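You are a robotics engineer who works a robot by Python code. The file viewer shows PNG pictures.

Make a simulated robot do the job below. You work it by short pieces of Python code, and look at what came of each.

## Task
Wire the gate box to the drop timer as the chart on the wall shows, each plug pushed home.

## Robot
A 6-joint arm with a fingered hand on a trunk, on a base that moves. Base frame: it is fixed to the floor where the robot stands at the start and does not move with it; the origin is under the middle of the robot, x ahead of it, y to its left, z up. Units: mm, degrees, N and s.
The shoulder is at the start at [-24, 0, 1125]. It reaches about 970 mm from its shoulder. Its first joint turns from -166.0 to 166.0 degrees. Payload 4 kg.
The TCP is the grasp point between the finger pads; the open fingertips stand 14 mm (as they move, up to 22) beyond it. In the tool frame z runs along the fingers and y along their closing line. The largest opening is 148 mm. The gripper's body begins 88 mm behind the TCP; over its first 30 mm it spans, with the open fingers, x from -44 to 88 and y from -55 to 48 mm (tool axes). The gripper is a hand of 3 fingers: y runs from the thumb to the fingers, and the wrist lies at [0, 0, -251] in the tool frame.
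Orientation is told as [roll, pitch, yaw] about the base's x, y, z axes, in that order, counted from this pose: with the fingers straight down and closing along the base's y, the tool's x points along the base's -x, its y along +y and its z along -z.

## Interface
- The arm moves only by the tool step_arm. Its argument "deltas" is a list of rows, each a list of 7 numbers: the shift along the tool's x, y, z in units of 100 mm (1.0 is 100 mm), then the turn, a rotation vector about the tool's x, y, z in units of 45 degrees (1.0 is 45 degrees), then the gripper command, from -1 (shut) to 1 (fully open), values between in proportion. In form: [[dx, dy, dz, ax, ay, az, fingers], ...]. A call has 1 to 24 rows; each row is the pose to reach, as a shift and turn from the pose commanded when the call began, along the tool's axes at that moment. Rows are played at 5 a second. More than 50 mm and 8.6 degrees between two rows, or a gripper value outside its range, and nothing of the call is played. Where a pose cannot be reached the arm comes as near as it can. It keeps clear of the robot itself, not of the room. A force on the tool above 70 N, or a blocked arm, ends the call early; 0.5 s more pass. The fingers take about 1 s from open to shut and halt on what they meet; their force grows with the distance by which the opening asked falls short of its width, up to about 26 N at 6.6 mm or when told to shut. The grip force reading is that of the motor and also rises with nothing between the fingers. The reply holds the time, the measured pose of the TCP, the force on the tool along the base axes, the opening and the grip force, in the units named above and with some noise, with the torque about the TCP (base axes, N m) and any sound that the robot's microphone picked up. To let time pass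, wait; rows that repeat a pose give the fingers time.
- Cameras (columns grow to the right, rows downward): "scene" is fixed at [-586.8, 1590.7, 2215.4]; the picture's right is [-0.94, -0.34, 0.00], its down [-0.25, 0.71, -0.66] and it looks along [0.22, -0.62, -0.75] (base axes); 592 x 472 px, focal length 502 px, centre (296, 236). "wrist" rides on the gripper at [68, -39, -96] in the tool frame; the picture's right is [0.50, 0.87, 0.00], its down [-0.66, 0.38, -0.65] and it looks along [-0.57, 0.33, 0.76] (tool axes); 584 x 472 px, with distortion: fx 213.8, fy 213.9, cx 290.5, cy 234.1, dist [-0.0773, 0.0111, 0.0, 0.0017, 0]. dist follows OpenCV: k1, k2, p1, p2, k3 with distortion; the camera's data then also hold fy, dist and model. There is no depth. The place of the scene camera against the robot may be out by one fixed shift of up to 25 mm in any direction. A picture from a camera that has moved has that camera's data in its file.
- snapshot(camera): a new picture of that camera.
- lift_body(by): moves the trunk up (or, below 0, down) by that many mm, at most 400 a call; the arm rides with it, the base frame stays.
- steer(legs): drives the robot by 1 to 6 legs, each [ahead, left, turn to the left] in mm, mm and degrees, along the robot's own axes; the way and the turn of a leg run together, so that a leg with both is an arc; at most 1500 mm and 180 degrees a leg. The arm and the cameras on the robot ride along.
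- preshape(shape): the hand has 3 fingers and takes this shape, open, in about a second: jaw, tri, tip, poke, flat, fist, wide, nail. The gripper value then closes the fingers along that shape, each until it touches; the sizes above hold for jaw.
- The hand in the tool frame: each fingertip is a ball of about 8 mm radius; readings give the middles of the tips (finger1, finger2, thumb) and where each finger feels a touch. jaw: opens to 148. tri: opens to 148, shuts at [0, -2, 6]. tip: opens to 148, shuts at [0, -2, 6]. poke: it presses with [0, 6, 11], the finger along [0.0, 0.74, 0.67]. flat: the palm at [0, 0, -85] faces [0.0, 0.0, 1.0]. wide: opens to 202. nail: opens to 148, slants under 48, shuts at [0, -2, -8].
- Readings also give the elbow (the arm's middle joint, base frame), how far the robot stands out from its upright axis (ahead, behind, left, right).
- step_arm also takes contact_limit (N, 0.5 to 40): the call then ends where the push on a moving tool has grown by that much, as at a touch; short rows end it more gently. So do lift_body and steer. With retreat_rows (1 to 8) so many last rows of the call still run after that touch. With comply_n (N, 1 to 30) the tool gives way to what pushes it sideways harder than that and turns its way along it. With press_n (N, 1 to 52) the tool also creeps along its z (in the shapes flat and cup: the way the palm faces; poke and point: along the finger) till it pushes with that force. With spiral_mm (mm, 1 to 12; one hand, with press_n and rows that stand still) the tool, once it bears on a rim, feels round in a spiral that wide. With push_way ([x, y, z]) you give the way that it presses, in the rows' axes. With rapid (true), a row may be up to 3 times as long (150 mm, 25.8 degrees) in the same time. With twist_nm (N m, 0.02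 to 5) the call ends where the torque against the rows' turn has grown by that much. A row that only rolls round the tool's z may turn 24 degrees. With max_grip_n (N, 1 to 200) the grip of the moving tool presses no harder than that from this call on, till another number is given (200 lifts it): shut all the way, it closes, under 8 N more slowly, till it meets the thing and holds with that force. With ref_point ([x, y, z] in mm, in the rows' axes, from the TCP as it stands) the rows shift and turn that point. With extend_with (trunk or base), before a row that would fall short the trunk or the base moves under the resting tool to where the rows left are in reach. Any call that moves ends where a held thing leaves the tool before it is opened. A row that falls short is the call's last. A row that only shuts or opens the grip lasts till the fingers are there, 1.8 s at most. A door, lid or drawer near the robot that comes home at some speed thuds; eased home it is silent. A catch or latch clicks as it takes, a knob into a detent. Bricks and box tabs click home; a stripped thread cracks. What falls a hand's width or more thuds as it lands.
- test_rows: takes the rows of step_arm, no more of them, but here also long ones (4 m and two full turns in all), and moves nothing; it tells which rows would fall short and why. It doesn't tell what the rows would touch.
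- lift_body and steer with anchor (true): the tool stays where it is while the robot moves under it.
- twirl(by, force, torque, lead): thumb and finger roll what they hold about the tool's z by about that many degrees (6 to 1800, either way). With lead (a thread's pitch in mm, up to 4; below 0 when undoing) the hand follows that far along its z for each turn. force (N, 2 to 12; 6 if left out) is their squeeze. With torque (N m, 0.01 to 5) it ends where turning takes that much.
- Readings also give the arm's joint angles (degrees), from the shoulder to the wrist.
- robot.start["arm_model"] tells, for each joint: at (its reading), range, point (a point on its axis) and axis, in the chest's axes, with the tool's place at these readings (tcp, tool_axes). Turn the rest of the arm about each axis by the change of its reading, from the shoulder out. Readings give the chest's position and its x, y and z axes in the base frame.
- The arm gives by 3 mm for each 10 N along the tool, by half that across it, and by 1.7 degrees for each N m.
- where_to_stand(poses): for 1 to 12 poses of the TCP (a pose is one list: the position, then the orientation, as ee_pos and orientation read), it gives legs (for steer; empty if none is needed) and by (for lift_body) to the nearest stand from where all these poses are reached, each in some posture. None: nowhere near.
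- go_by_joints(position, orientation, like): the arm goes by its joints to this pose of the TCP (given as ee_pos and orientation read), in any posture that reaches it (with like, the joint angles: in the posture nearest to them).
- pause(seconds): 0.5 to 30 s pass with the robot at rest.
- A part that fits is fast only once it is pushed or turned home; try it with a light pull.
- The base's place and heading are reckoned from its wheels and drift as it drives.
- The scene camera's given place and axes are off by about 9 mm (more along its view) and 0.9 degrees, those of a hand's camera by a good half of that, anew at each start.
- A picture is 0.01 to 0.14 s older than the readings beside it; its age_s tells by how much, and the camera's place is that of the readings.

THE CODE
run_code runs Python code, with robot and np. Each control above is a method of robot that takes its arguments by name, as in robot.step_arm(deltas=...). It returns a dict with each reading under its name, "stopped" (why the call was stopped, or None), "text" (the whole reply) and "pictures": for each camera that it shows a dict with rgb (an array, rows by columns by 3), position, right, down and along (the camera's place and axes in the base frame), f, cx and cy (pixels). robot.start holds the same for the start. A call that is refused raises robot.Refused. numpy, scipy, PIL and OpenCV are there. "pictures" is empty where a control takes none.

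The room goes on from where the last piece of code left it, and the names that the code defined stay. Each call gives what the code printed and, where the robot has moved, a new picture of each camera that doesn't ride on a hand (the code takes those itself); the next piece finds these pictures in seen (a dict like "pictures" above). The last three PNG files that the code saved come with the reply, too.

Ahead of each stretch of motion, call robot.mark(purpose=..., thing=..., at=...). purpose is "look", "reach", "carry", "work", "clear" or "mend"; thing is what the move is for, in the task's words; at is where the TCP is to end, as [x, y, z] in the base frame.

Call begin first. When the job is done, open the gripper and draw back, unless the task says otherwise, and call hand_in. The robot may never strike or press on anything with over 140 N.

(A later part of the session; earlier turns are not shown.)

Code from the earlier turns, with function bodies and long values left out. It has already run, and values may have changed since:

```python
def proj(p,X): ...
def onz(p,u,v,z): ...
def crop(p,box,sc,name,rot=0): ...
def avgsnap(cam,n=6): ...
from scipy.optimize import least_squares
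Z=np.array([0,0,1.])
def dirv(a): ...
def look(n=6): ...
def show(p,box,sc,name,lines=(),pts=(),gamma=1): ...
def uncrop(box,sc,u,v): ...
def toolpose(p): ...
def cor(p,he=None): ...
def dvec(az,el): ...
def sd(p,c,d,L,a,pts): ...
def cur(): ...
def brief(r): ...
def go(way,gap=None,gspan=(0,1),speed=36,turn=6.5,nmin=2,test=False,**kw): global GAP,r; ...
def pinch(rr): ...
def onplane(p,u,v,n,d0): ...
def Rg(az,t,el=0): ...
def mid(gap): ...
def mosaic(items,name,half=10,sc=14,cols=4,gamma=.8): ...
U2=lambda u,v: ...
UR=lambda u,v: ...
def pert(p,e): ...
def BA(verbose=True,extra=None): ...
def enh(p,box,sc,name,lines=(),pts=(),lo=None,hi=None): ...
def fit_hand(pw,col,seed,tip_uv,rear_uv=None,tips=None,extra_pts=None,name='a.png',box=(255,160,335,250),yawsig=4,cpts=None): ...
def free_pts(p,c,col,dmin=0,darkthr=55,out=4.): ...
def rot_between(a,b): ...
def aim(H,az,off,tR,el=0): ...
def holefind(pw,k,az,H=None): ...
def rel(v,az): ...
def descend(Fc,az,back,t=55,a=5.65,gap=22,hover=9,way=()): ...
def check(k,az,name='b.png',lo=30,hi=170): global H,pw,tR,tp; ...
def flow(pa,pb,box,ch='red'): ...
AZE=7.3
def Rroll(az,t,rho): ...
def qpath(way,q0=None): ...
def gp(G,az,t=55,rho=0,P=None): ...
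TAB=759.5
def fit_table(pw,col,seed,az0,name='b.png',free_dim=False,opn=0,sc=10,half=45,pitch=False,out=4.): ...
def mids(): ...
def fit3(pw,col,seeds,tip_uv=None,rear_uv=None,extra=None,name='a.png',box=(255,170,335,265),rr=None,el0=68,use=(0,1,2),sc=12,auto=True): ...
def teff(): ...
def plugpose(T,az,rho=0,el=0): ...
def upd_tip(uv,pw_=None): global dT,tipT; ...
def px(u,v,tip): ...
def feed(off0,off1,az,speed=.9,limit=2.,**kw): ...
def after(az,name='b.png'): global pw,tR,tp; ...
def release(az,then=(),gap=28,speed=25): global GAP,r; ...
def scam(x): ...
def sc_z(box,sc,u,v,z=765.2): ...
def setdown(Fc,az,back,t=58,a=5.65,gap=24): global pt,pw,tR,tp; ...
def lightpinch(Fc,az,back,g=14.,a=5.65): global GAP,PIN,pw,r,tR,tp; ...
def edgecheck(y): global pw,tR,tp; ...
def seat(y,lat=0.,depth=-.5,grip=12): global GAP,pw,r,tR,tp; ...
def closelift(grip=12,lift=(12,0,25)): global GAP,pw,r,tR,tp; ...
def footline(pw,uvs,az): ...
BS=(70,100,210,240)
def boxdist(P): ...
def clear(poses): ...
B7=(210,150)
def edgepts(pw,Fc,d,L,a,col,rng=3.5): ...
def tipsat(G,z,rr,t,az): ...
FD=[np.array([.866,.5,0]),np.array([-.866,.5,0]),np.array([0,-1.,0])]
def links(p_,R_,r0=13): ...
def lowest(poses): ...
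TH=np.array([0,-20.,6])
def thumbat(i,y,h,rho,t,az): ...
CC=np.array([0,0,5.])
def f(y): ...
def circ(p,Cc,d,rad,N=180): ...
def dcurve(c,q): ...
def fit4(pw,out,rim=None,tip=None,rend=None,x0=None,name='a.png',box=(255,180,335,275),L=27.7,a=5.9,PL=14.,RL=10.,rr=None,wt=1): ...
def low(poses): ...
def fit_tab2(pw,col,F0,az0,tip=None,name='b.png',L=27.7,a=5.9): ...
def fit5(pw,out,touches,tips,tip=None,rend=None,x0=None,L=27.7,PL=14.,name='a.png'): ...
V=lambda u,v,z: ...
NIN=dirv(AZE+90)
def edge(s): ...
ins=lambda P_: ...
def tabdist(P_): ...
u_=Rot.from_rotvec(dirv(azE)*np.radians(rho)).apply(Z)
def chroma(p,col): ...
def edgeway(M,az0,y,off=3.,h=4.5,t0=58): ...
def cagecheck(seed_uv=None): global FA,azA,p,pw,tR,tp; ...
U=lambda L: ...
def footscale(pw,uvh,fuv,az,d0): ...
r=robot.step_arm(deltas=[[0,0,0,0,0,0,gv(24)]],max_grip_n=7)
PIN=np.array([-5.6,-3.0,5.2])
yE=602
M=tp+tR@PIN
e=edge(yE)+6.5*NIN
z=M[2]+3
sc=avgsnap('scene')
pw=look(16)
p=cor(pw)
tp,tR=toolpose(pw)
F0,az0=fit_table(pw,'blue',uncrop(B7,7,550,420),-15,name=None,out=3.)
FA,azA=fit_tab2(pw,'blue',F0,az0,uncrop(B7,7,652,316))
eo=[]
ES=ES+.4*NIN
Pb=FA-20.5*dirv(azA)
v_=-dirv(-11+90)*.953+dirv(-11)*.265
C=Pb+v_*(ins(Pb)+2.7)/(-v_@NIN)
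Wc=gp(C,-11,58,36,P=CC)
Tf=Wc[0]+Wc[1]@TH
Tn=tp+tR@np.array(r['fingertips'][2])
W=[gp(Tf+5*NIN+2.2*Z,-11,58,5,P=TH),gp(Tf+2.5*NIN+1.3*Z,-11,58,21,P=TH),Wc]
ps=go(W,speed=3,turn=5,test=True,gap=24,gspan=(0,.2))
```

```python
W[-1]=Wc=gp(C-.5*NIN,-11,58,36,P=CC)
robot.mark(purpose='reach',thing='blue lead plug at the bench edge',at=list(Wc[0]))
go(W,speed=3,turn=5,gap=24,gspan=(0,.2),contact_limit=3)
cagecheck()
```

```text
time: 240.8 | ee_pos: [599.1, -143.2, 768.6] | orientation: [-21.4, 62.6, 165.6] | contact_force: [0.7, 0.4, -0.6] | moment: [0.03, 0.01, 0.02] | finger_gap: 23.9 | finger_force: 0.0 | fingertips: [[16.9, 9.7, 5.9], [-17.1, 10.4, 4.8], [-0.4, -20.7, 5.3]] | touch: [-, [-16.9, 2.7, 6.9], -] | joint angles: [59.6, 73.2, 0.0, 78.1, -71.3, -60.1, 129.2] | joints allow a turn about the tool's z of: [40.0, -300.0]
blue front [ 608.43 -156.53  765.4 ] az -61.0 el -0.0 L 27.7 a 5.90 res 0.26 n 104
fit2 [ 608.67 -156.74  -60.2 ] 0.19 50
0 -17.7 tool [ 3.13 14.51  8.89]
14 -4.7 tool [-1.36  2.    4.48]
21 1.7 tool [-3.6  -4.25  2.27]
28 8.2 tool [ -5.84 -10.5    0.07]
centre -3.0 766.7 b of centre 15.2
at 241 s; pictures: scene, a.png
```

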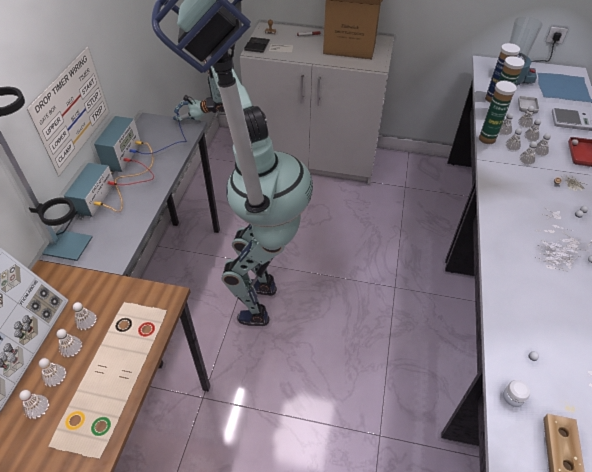

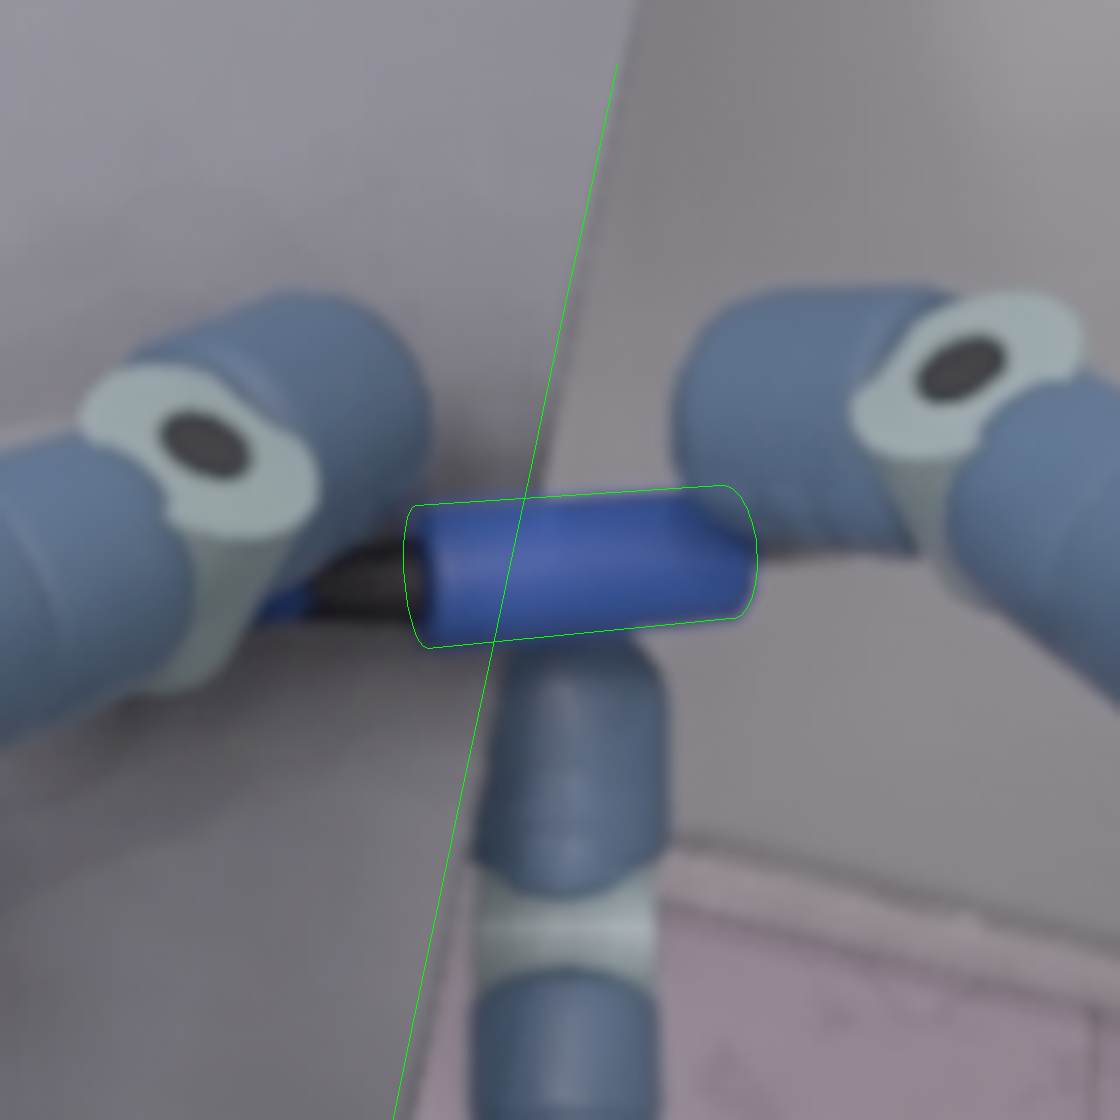

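```python
ca=edgepts(pw,FA,dirv(azA),27.7,5.9,'blue')
def f(y):
    d=dvec(y[2],y[3]);Cc=np.r_[y[:2],y[4]];return np.r_[sd(p,Cc,d,27.7,5.9,ca)/.3,(proj(p,Cc-23.5*d)[0]-uncrop(B7,7,308,598))/.6]
for z0 in(765.4,):
    s=least_squares(f,np.r_[(FA-14*dirv(azA))[:2],azA,0,z0],loss='soft_l1');print(s.x,np.sqrt(np.diag(np.linalg.inv(s.jac.T@s.jac))),np.abs(s.fun).mean())
show(pw,(0,0,584,472),2,'a.png',gamma=.8)
sc=avgsnap('scene');crop(sc,(130,90,215,170),11,'c.png')
cab=np.array([sc_z(BS,7,*q) for q in[(470,358,797),(530,375,788),(580,370,778),(680,325,763),(760,290,762),(817,282,762),(815,200,762),(805,160,762)]]);print(cab,np.linalg.norm(np.diff(cab,axis=0),axis=1).sum())
```

```text
[ 602.03 -144.98  -58.19   -5.48  765.1 ] [0.28 0.11 0.68 1.71 0.51] 0.37480850579983627
[[ 617.13  187.06  797.  ]
 [ 580.92  180.06  788.  ]
 [ 562.13  155.42  778.  ]
 [ 536.51   79.38  763.  ]
 [ 505.76   29.11  762.  ]
 [ 474.62    9.22  762.  ]
 [ 516.68  -68.41  762.  ]
 [ 543.73 -105.64  762.  ]] 382.34935321220576
at 241 s; pictures: a.png, c.png
```

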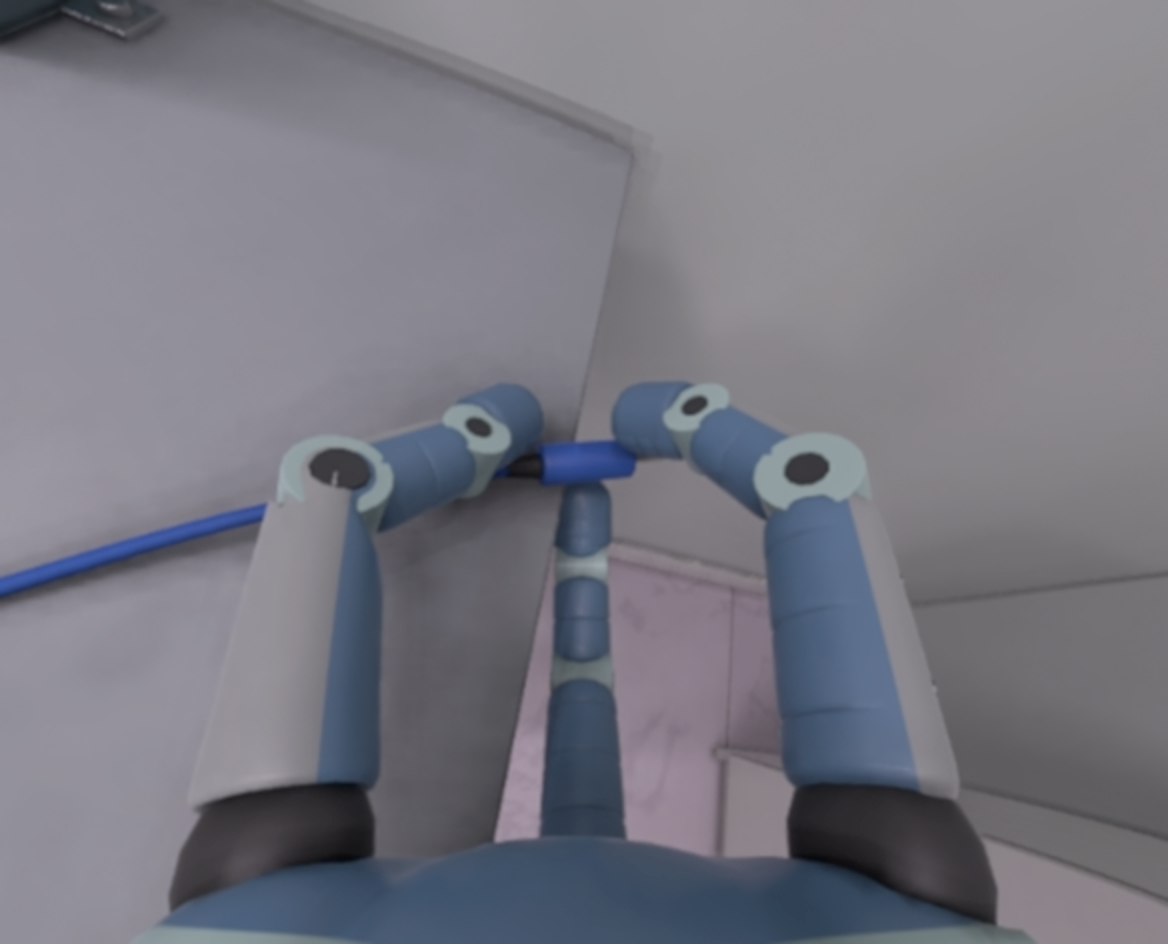

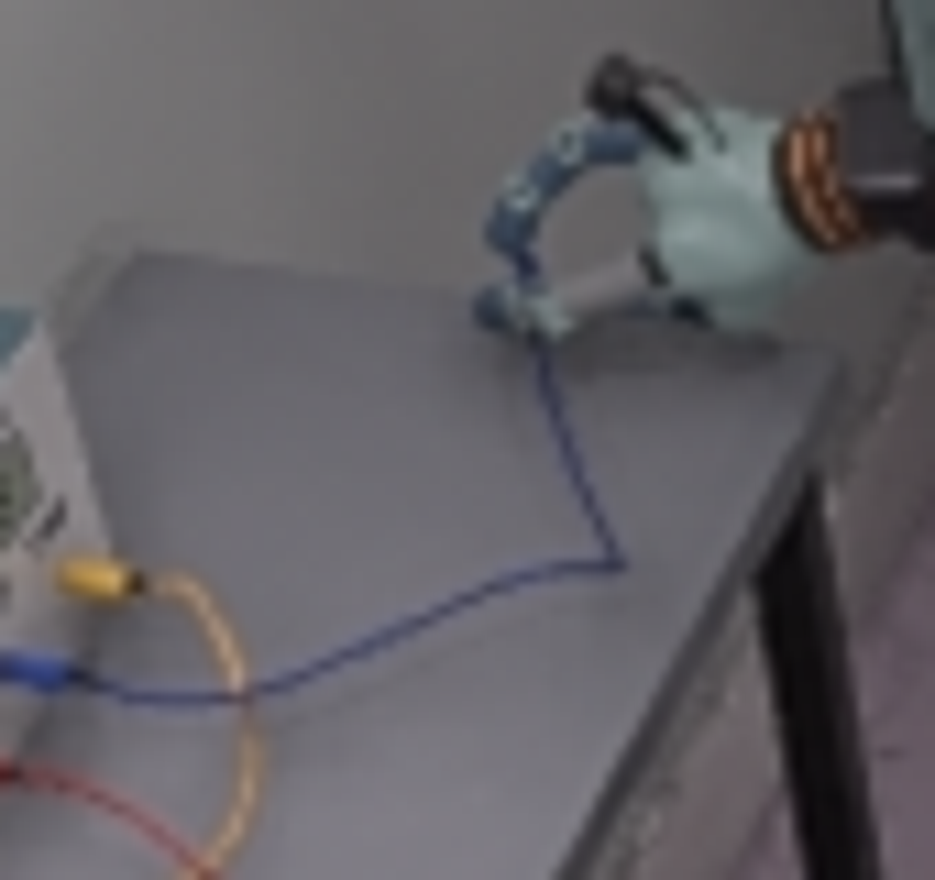

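```python
azA=-59;FA=np.r_[602.0,-145.0,765.4]+13.85*dirv(azA)
def plugdist(P_,FA,azA):
    d=dirv(azA);b=np.clip((FA-P_)@d,-14,60);rad=np.where(b<0,2,np.where(b<28,5.9,3));return np.linalg.norm(P_-(FA-b[:,None]*d),axis=1)-rad
def alltips(p_,R_,r0=20): return np.array([p_+R_@(rr*f_+z_*Z) for f_ in FD for rr,z_ in((r0,6),(r0+16,-10))])
G=FA-20.5*dirv(azA);print(G,ins(G))
Wf=gp(np.r_[G[:2],TAB+9.6],-48,54,3,P=pinch(20));Tf=Wf[0]+Wf[1]@TH;Tn=tp+tR@TH;print(Tn,Tf)
W=[gp(Tn+[2,-2.5,1.5],-25,56,25,P=TH),gp(Tf+[-1.5,-1,1.2],-39,55,12,P=TH),Wf]
ps=go(W,speed=3,turn=6,test=True)
for p_,R_ in ps: A_=alltips(p_,R_);print('plug',plugdist(A_,FA,azA).round(1),'table',tabdist(links(p_,R_,20)).round(1))
```

```text
[ 598.57 -139.3   765.4 ] 0.9017352623124909
[ 601.86 -122.9   769.65] [ 611.43 -127.73  770.01]
10 every row is in reach
fingertips at the last pose, as now bent (base frame): [[610.0, -153.0, 793.0], [587.0, -151.0, 768.0], [613.0, -127.0, 770.0]]
plug [10.  33.2 11.5 31.1  9.  12. ] table [10.4 15.8 20.8 10.9 19.8 36.1]
plug [11.8 36.2 11.1 31.5  9.2 12.9] table [11.2 15.6 17.9 11.5 20.  36.4]
plug [13.8 38.9 11.  31.7  9.6 14. ] table [11.9 15.1 14.7 11.9 19.9 36.1]
plug [15.6 41.1 11.  31.7 10.3 15.3] table [12.4 14.2 11.1 12.2 19.5 35.5]
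plug [17.3 39.1 10.7 31.2  8.4 17.1] table [12.7 13.2  8.7 12.4 19.  34.9]
plug [18.8 40.8 10.5 30.5  9.6 19.2] table [13.2 12.   9.6 12.5 18.3 33.7]
plug [20.2 42.3 10.7 30.1 10.3 21. ] table [13.8 11.3 12.9 12.3 17.3 32.1]
plug [21.1 43.3 11.3 29.8 10.7 22.5] table [13.7 10.7 17.2 11.9 16.2 30.5]
plug [21.8 44.  11.3 31.9 11.4 24.4] table [12.8 10.6 21.2 11.4 14.9 28.6]
plug [22.1 44.4 11.3 31.4 11.7 25.3] table [12.4 11.2 22.9 11.1 14.2 27.6]
at 241 s; pictures: scene
```

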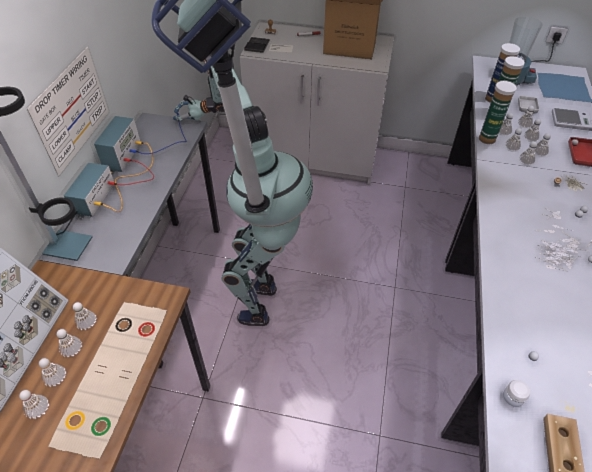

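```python
W=[gp(Tn+[0,-2.5,1.5],-19,55,21,P=TH),gp(Tf+[-4,-.5,1.8],-34,53,9,P=TH),Wf]
ps=go(W,speed=3,turn=6,test=True)
for p_,R_ in ps: A_=alltips(p_,R_);print('plug',plugdist(A_,FA,azA).round(1),'table',tabdist(links(p_,R_,20)).round(1))
```

```text
11 every row is in reach
fingertips at the last pose, as now bent (base frame): [[610.0, -153.0, 793.0], [587.0, -151.0, 768.0], [613.0, -127.0, 770.0]]
plug [10.4 33.4 11.2 30.9  8.9 11.8] table [10.7 16.6 22.2 11.  19.8 36.1]
plug [12.8 36.8 10.4 31.1  8.6 12.2] table [12.3 17.9 22.1 11.7 19.9 36.3]
plug [15.1 39.8 10.2 31.6  8.5 12.3] table [13.7 18.9 21.5 12.1 19.6 35.9]
plug [17.  42.2 10.4 32.1  8.7 12.6] table [14.6 19.1 20.3 12.3 19.1 35.2]
plug [18.7 40.4 10.6 32.2  9.8 14.4] table [15.  17.9 18.4 12.9 19.2 35.3]
plug [20.3 42.2 11.  32.2  8.  16.2] table [15.6 17.  18.1 13.4 19.1 34.9]
plug [21.3 43.4 11.5 32.1  8.7 17.8] table [16.2 16.4 19.1 13.2 18.4 33.7]
plug [21.6 43.8 12.  31.9  9.2 19.4] table [16.  15.1 20.  12.6 17.1 32. ]
plug [21.8 44.  12.  30.8 10.1 21.6] table [14.7 13.  21.2 12.  15.9 30.3]
plug [22.  44.3 11.6 32.3 11.2 24.1] table [13.2 11.4 22.4 11.4 14.8 28.5]
plug [22.1 44.4 11.3 31.4 11.7 25.3] table [12.4 11.2 22.9 11.1 14.2 27.6]
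at 241 s; pictures: scene
```

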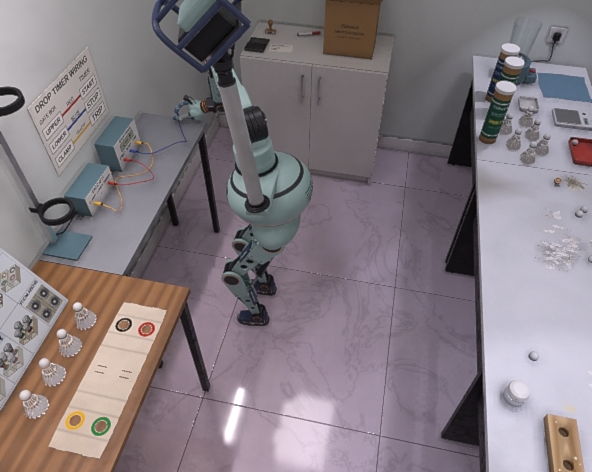

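```python
robot.mark(purpose='mend',thing='take the skewed blue plug again',at=list(Wf[0]))
go(W,speed=3,turn=6,contact_limit=3)
cagecheck(uncrop(B7,7,520,520))
print([(tp+tR@np.array(t_)).round(1) for t_ in r['fingertips']],ins(np.array([(tp+tR@np.array(t_)) for t_ in r['fingertips']])))
```

```text
time: 243.5 | ee_pos: [600.6, -139.1, 782.3] | orientation: [31.4, 46.6, 174.4] | contact_force: [-0.3, -0.4, 0.3] | moment: [-0.04, 0.01, 0.03] | finger_gap: 23.9 | finger_force: 0.0 | fingertips: [[16.9, 9.7, 5.9], [-17.1, 10.4, 4.8], [0.2, -20.1, 6.1]] | joint angles: [39.4, 59.2, 0.0, 98.5, 16.7, -37.1, 63.8] | joints allow a turn about the tool's z of: [110.0, -230.0]
blue front [ 608.31 -157.18  765.4 ] az -62.8 el -0.0 L 27.7 a 5.90 res 0.20 n 114
fit2 [ 608.31 -157.18  -63.15] 0.14 49
0 -18.1 tool [-4.14  5.51 22.59]
14 -4.9 tool [-9.31 -1.74 11.79]
21 1.7 tool [-11.89  -5.37   6.39]
28 8.3 tool [-14.48  -9.     0.99]
centre -3.2 776.8 b of centre 14.9
[array([ 611.3, -152.4,  792. ]), array([ 587.1, -150. ,  768.2]), array([ 613.7, -127.1,  769.1])] [-13.68  -8.25  11.07]
at 243 s; pictures: scene, a.png
```

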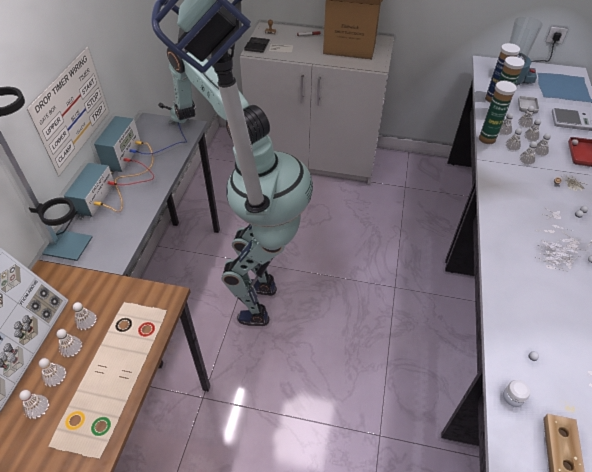

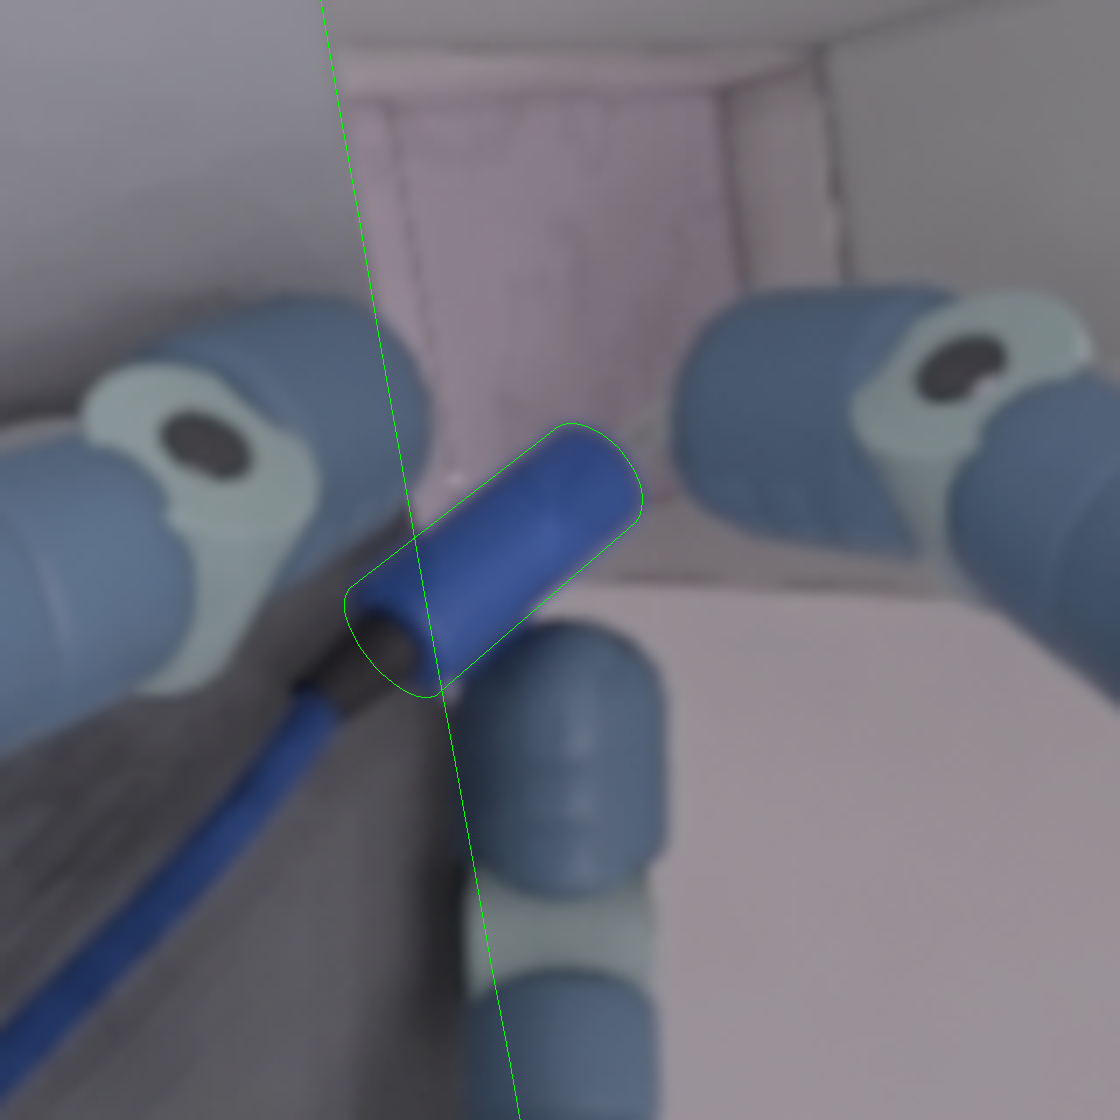

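```python
G=FA-21*dirv(azA)
Wf=gp(np.r_[G[:2],TAB+8.9],-58,54,2.5,P=pinch(20))
go([Wf],speed=3,turn=5,contact_limit=2.5)
pw=look(12);tp,tR=toolpose(pw);p=cor(pw)
F0,az0=fit_table(pw,'blue',proj(p,FA-10*dirv(azA))[0],azA,name=None,out=3.)
FA,azA=fit_tab2(pw,'blue',F0,az0,name='b.png')
lightpinch(FA,azA,21,g=14.0)
show(pw,(210,150,370,310),7,'a.png',gamma=.7);print(PIN,ins(tp+tR@PIN))
```

```text
time: 244.6 | ee_pos: [598.2, -139.7, 780.9] | orientation: [32.3, 46.1, 164.9] | contact_force: [-0.4, -0.5, 0.5] | moment: [0.02, -0.01, -0.01] | finger_gap: 23.9 | finger_force: 0.1 | fingertips: [[16.9, 9.7, 5.9], [-17.1, 10.4, 4.8], [0.2, -20.1, 6.1]] | joint angles: [35.5, 59.8, 0.0, 95.7, 38.0, -36.6, 53.5] | joints allow a turn about the tool's z of: [120.0, -220.0]
blue front [ 608.62 -155.56  765.4 ] az -58.0 el -0.0 L 27.7 a 5.90 res 0.91 n 131
fit2 [ 608.07 -155.98  -63.85] 0.16 47
time: 247.3 | ee_pos: [597.1, -137.5, 775.6] | orientation: [32.4, 46.4, 164.9] | contact_force: [-1.0, 1.7, 5.7] | mean force: [-0.13, 0.65, 4.38] | moment: [0.0, 0.03, 0.06] | finger_gap: 15.5 | finger_force: 5.5 | fingertips: [[6.4, 4.9, 2.6], [-10.9, 8.6, 5.0], [0.4, -11.6, 3.9]] | touch: [-, [-9.4, 3.1, 6.1], [-4.4, -10.2, 9.3]] | joint angles: [35.3, 60.5, 0.0, 95.6, 37.8, -37.2, 54.1] | joints allow a turn about the tool's z of: [120.0, -220.0]
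[array([ 600.9, -143. ,  780.4]), array([ 588.2, -144.2,  767.8]), array([ 607.3, -131. ,  769.2])]
[-5.25 -1.5   4.45] 2.6853060167418596
at 247 s; pictures: scene, b.png, a.png
```

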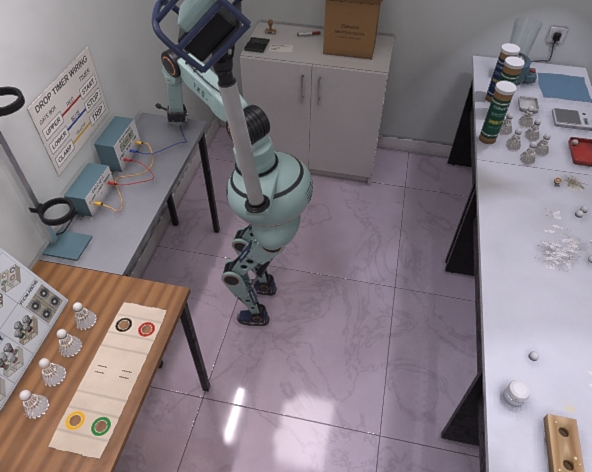

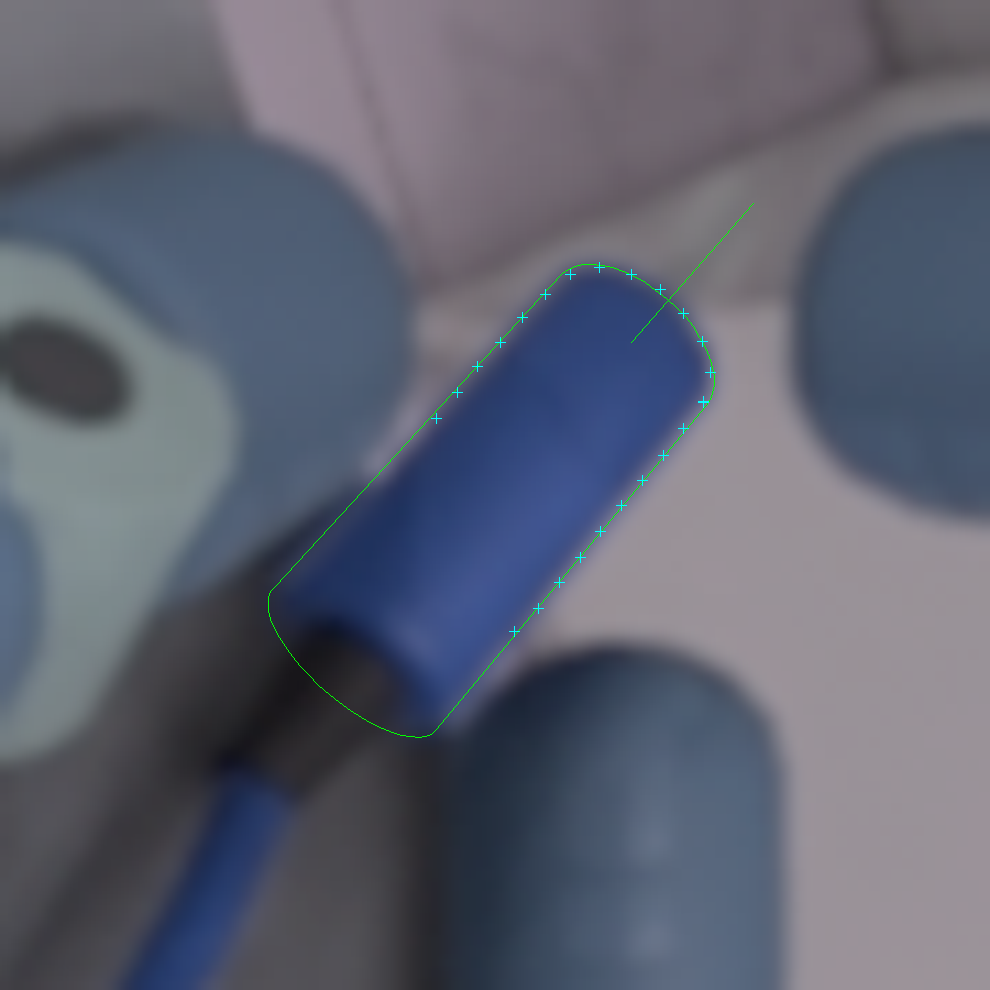

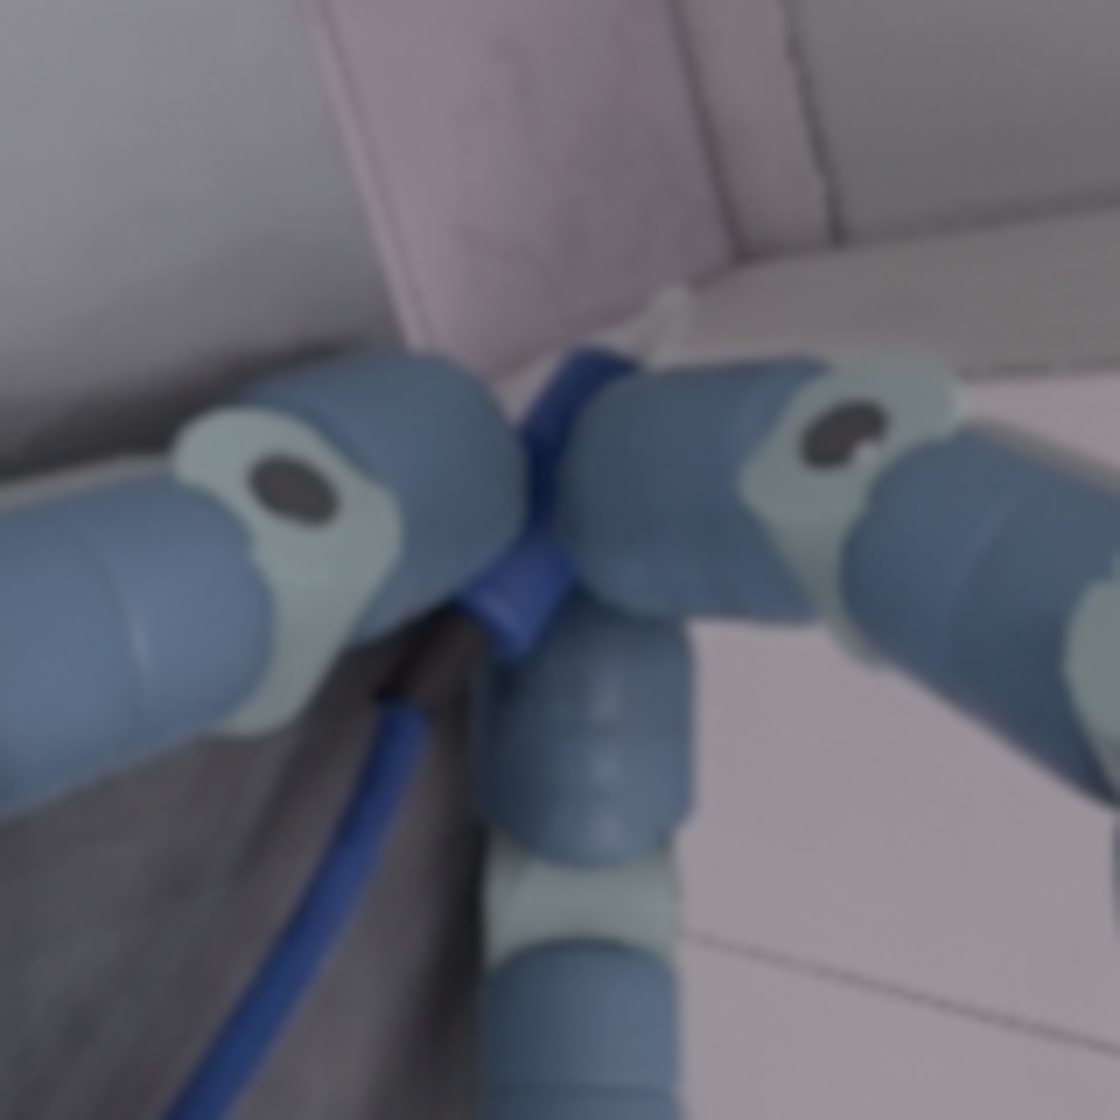

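```python
PIN=np.array([-5.8,-3.0,5.2]);TH2=np.array([0,-13.7,5.2])
tp,tR=cur();M=tp+tR@PIN;Tn=tp+tR@TH2;print(M,Tn,ins(M))
def at(i,dx,z): P_=M+(i-ins(M))*NIN+dx*dirv(AZE);P_[2]=z;return P_
W=[gp(at(ins(M),0,M[2]+3.8),-57,54,2.5),gp(at(3.2,2,M[2]+4),-28,56,4),gp(at(2.5,4,M[2]+2.4),-4,58,11)]
ps=go(W,speed=3,turn=6.5,test=True)
for p_,R_ in ps: print((p_+R_@TH2-Tn).round(1),tabdist(links(p_-3*Z,R_,13.7)).round(1))
robot.mark(purpose='carry',thing='blue lead plug along the bench edge for a firm grip',at=list(W[-1][0]))
go(W,speed=3,turn=6.5)
edgecheck(yE)
print([(tp+tR@np.array(t_)).round(1) for t_ in r['fingertips']],ins(np.array([(tp+tR@np.array(t_)) for t_ in r['fingertips']])))
```

```text
[ 598.61 -136.94  767.12] [ 608.83 -130.34  767.36] 3.233865825523172
12 every row is in reach
fingertips at the last pose, as now bent (base frame): [[608.0, -142.0, 781.0], [601.0, -151.0, 766.0], [602.0, -128.0, 771.0]]
[-0.   0.1  1.7] [ 5.8  7.4 18.4  6.7  9.6 21.8]
[-0.1  0.2  3.8] [ 7.9  9.5 20.5  8.8 11.8 24.1]
[-0.7  1.2  4. ] [ 8.2  9.3 20.1  9.  11.9 24.2]
[-1.1  2.1  4.1] [ 8.5  9.1 19.6  9.1 12.  24.2]
[-1.6  3.   4.2] [ 8.9  9.  19.1  9.2 12.  24.1]
[-2.1  3.7  4.3] [ 9.3  9.8 18.6  9.3 12.1 23.9]
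[-2.6  4.4  4.3] [ 9.7 11.2 18.1  9.3 12.  23.7]
[-3.2  5.   4.6] [ 9.7 12.6 18.5  9.5 12.6 24.5]
[-3.8  5.3  4.6] [ 9.7 14.2 20.6  9.6 12.9 25.1]
[-4.5  5.4  4.5] [ 9.7 16.1 24.1  9.5 13.  25.3]
[-5.2  5.3  4.3] [ 9.7 18.1 28.3  9.3 13.  25.3]
[-5.5  5.2  4.2] [ 9.7 19.  30.5  9.2 13.  25.2]
time: 250.2 | ee_pos: [600.4, -138.0, 777.1] | orientation: [25.5, 54.7, -147.1] | contact_force: [0.1, -0.3, 1.1] | moment: [-0.01, 0.03, 0.0] | finger_gap: 14.7 | finger_force: 3.1 | fingertips: [[9.2, 5.3, 4.3], [-11.0, 8.3, 4.8], [-0.4, -14.2, 5.0]] | touch: [-, [-8.9, 2.3, 6.5], [-4.0, -8.3, 5.0]] | joint angles: [57.0, 67.2, 0.0, 85.7, -64.7, -51.4, 100.9] | joints allow a turn about the tool's z of: [70.0, -270.0]
mid-ridge along u 4.4 lateral(left) 6.4
[array([ 610.9, -140.1,  781.8]), array([ 602.1, -149.3,  765.8]), array([ 603. , -124.6,  768.8])] [-1.48 -9.46 14.91]
at 250 s; pictures: scene, a.png
```

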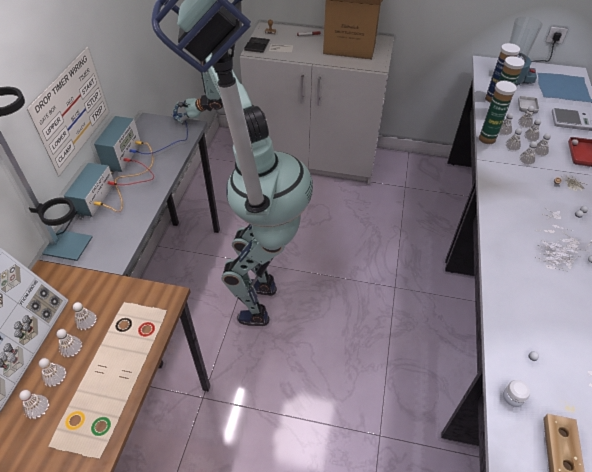

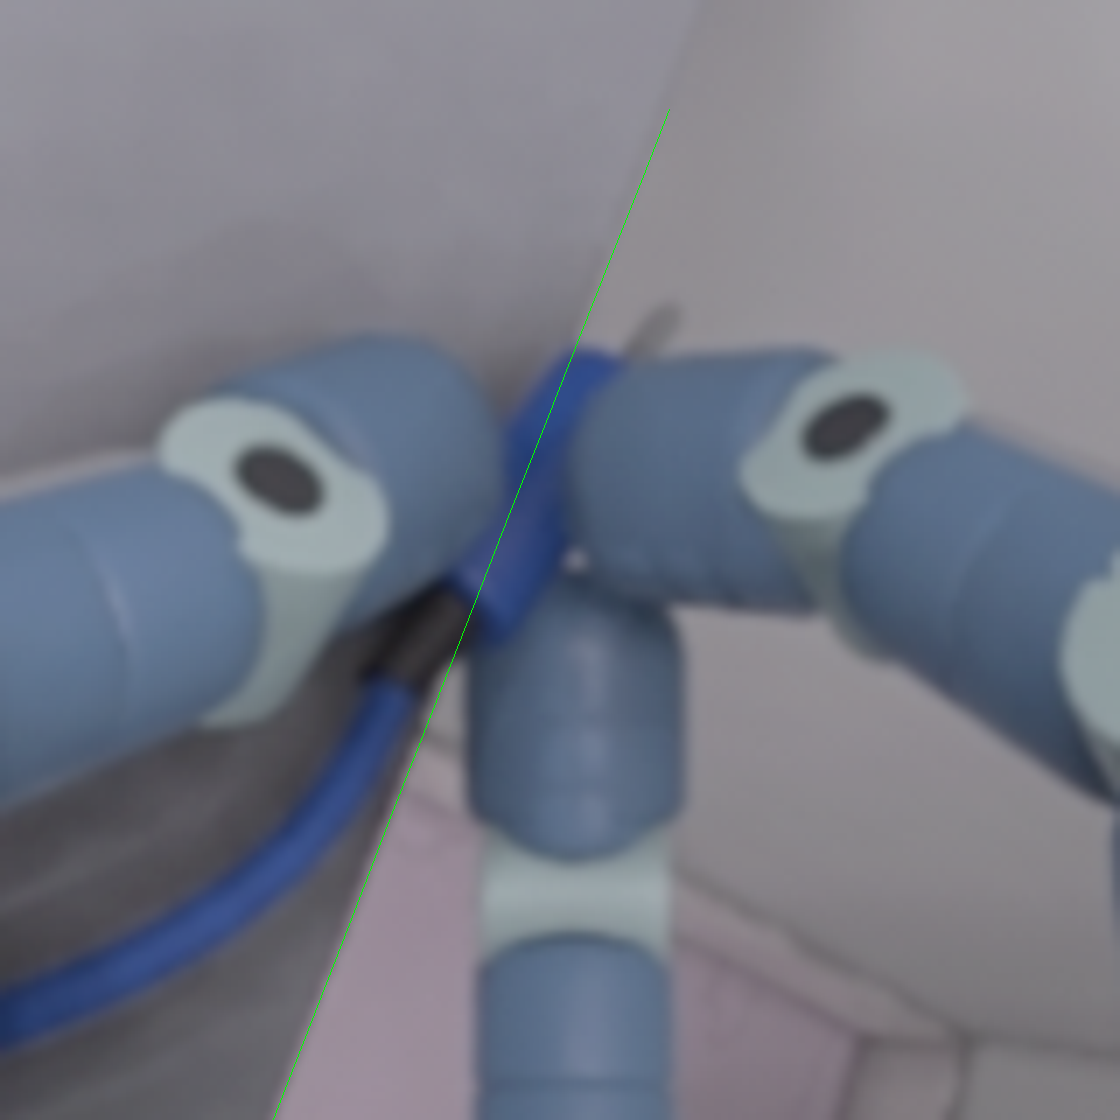

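```python
tp,tR=cur();Tn=tp+tR@TH2;print(Tn,ins(Tn))
W=[gp(Tn-1.5*NIN-.3*Z,-3,58,23,P=TH2),gp(Tn-4.3*NIN-.6*Z,-2,58,36,P=TH2)]
ps=go(W,speed=2,turn=4.5,test=True)
for p_,R_ in ps: Lk=links(p_,R_,13.7);print(ins(Lk[[0,3]]).round(1),(Lk[[0,3],2]-TAB).round(1),tabdist(Lk).round(1))
robot.mark(purpose='work',thing='seat the blue plug in the fingers on the bench edge',at=list(W[-1][0]))
go(W,speed=2,turn=4.5,contact_limit=8)
edgecheck(yE)
print([(tp+tR@np.array(t_)).round(1) for t_ in r['fingertips']],ins(np.array([(tp+tR@np.array(t_)) for t_ in r['fingertips']])))
```

```text
[ 603.48 -124.95  769.16] 14.514484856976694
7 every row is in reach
fingertips at the last pose, as now bent (base frame): [[610.0, -149.0, 774.0], [603.0, -151.0, 756.0], [603.0, -130.0, 769.0]]
[-8.3 14.3] [4.3 9.7] [ 9.3 18.6 30.   9.7 14.  26.8]
[-8.4 13.9] [2.5 9.6] [ 8.8 18.5 29.8  9.6 14.8 28.5]
[-8.5 13.2] [0.8 9.5] [ 8.5 18.5 30.   9.5 15.7 30.1]
[-8.5 12.5] [-0.9  9.4] [ 8.5 18.3 30.3  9.4 16.5 31.6]
[-8.6 11.7] [-2.5  9.3] [ 8.6 18.1 30.4  9.3 17.2 33.1]
[-8.7 10.7] [-4.1  9.2] [ 8.7 17.9 30.3  9.2 17.9 34.3]
[-8.8 10.2] [-4.8  9.1] [ 8.8 17.8 30.3  9.1 18.2 34.9]
time: 252.1 | ee_pos: [600.5, -144.7, 769.6] | orientation: [-21.1, 62.5, 174.9] | contact_force: [0.8, 0.7, 1.3] | moment: [0.01, -0.01, -0.01] | finger_gap: 14.7 | finger_force: 3.5 | fingertips: [[11.2, 6.4, 4.3], [-12.8, 6.5, 5.1], [-0.4, -14.2, 5.0]] | touch: [[5.9, 2.8, 9.2], [-7.7, 1.4, 4.1], [-2.3, -8.0, 3.3]] | joint angles: [61.0, 76.7, 0.0, 67.8, -84.0, -63.4, 136.8] | joints allow a turn about the tool's z of: [30.0, -300.0]
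mid-ridge along u 3.1 lateral(left) 0.7
[array([ 612.2, -151.7,  777.3]), array([ 601.9, -150.6,  755.7]), array([ 602.6, -131.3,  770.1])] [-13.12 -10.72   8.33]
at 252 s; pictures: scene, a.png
```

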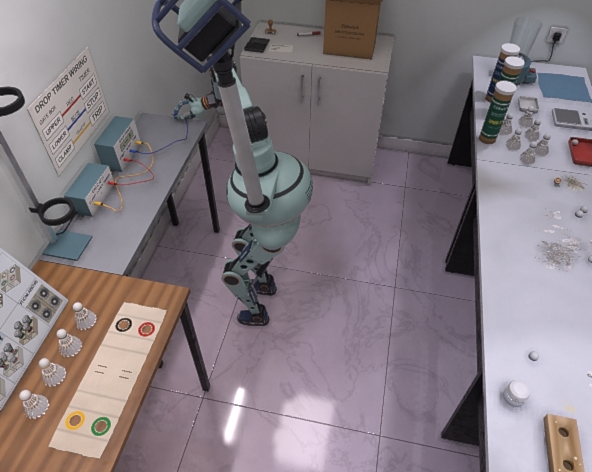

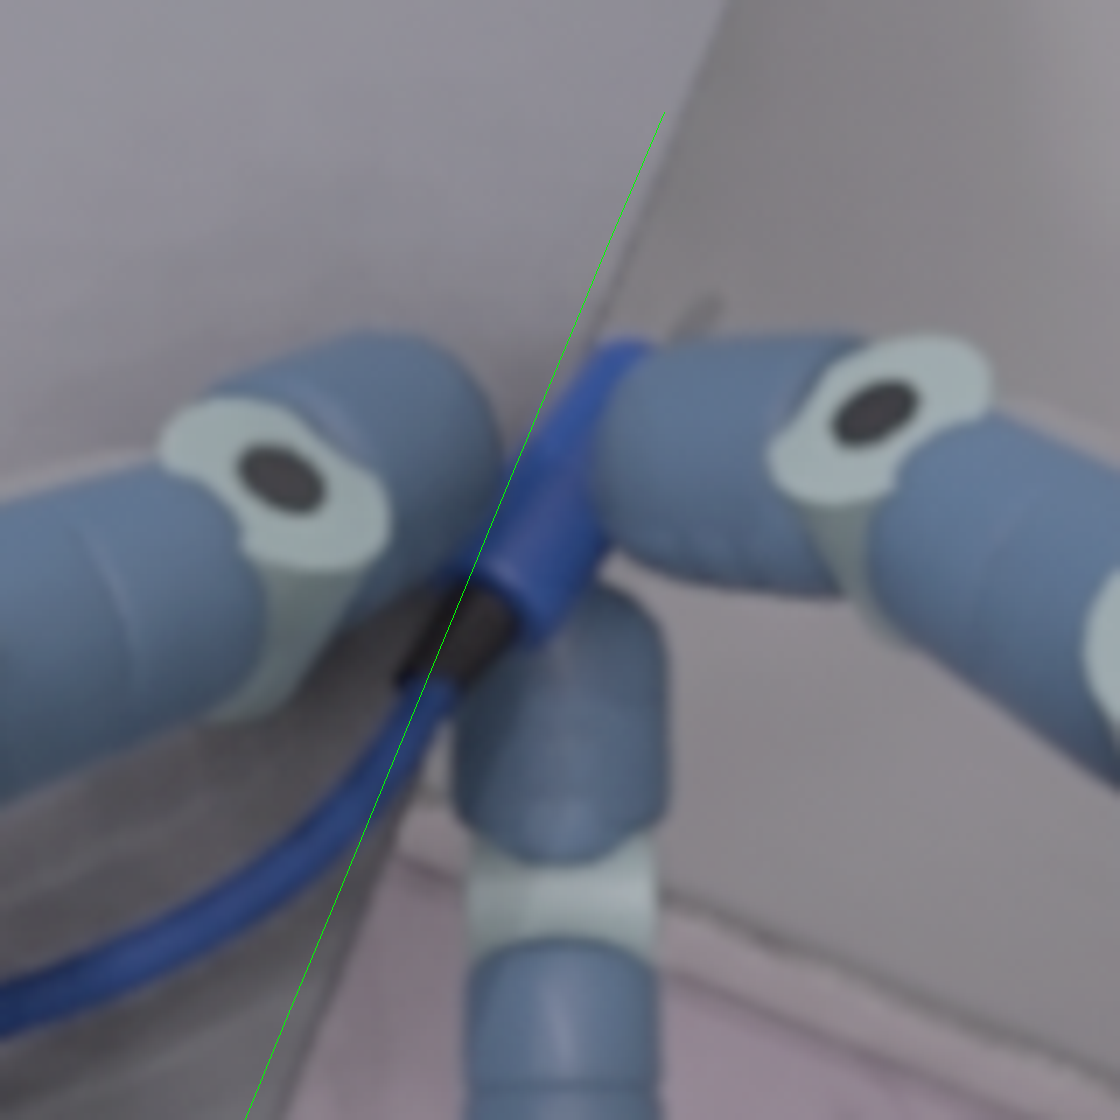

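```python
r=robot.step_arm(deltas=[[0,0,0,0,0,0,-1]]*2,max_grip_n=12);GAP=0;brief(r)
tp,tR=cur();e=tp+18*NIN-4*dirv(AZE)+28*Z
robot.mark(purpose='carry',thing='blue lead plug to LOWER',at=list(e))
go([(tp+8*u_,tR),(e,tR)],speed=9)
pw=look(20);tp,tR=toolpose(pw);enh(pw,(262,184,318,258),16,'b.png',lo=20,hi=170)
```

```text
time: 252.7 | ee_pos: [600.7, -145.0, 769.5] | orientation: [-21.0, 62.5, 174.9] | contact_force: [-0.6, -1.1, 0.4] | mean force: [0.12, -0.16, 0.68] | moment: [-0.01, -0.03, -0.04] | finger_gap: 13.8 | finger_force: 8.6 | fingertips: [[10.2, 6.0, 3.8], [-11.4, 7.6, 4.9], [0.2, -13.3, 5.1]] | touch: [[5.9, 3.9, 9.3], [-7.5, 2.8, 4.3], [-0.9, -7.1, 3.7]] | joint angles: [61.0, 76.7, 0.0, 67.9, -84.0, -63.4, 136.7] | joints allow a turn about the tool's z of: [30.0, -300.0]
time: 254.4 | ee_pos: [595.5, -126.6, 797.6] | orientation: [-21.0, 62.5, 174.8] | contact_force: [0.7, 0.0, 0.7] | moment: [-0.01, -0.01, -0.02] | finger_gap: 13.4 | finger_force: 8.3 | fingertips: [[9.1, 4.6, 3.8], [-11.4, 7.6, 4.9], [0.2, -13.3, 5.1]] | touch: [[4.9, 2.7, 8.1], [-7.5, 2.7, 4.3], [-0.6, -6.5, 3.4]] | joint angles: [60.7, 70.8, 0.0, 76.6, -82.2, -63.5, 133.4] | joints allow a turn about the tool's z of: [40.0, -300.0]
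at 254 s; pictures: scene, b.png
```

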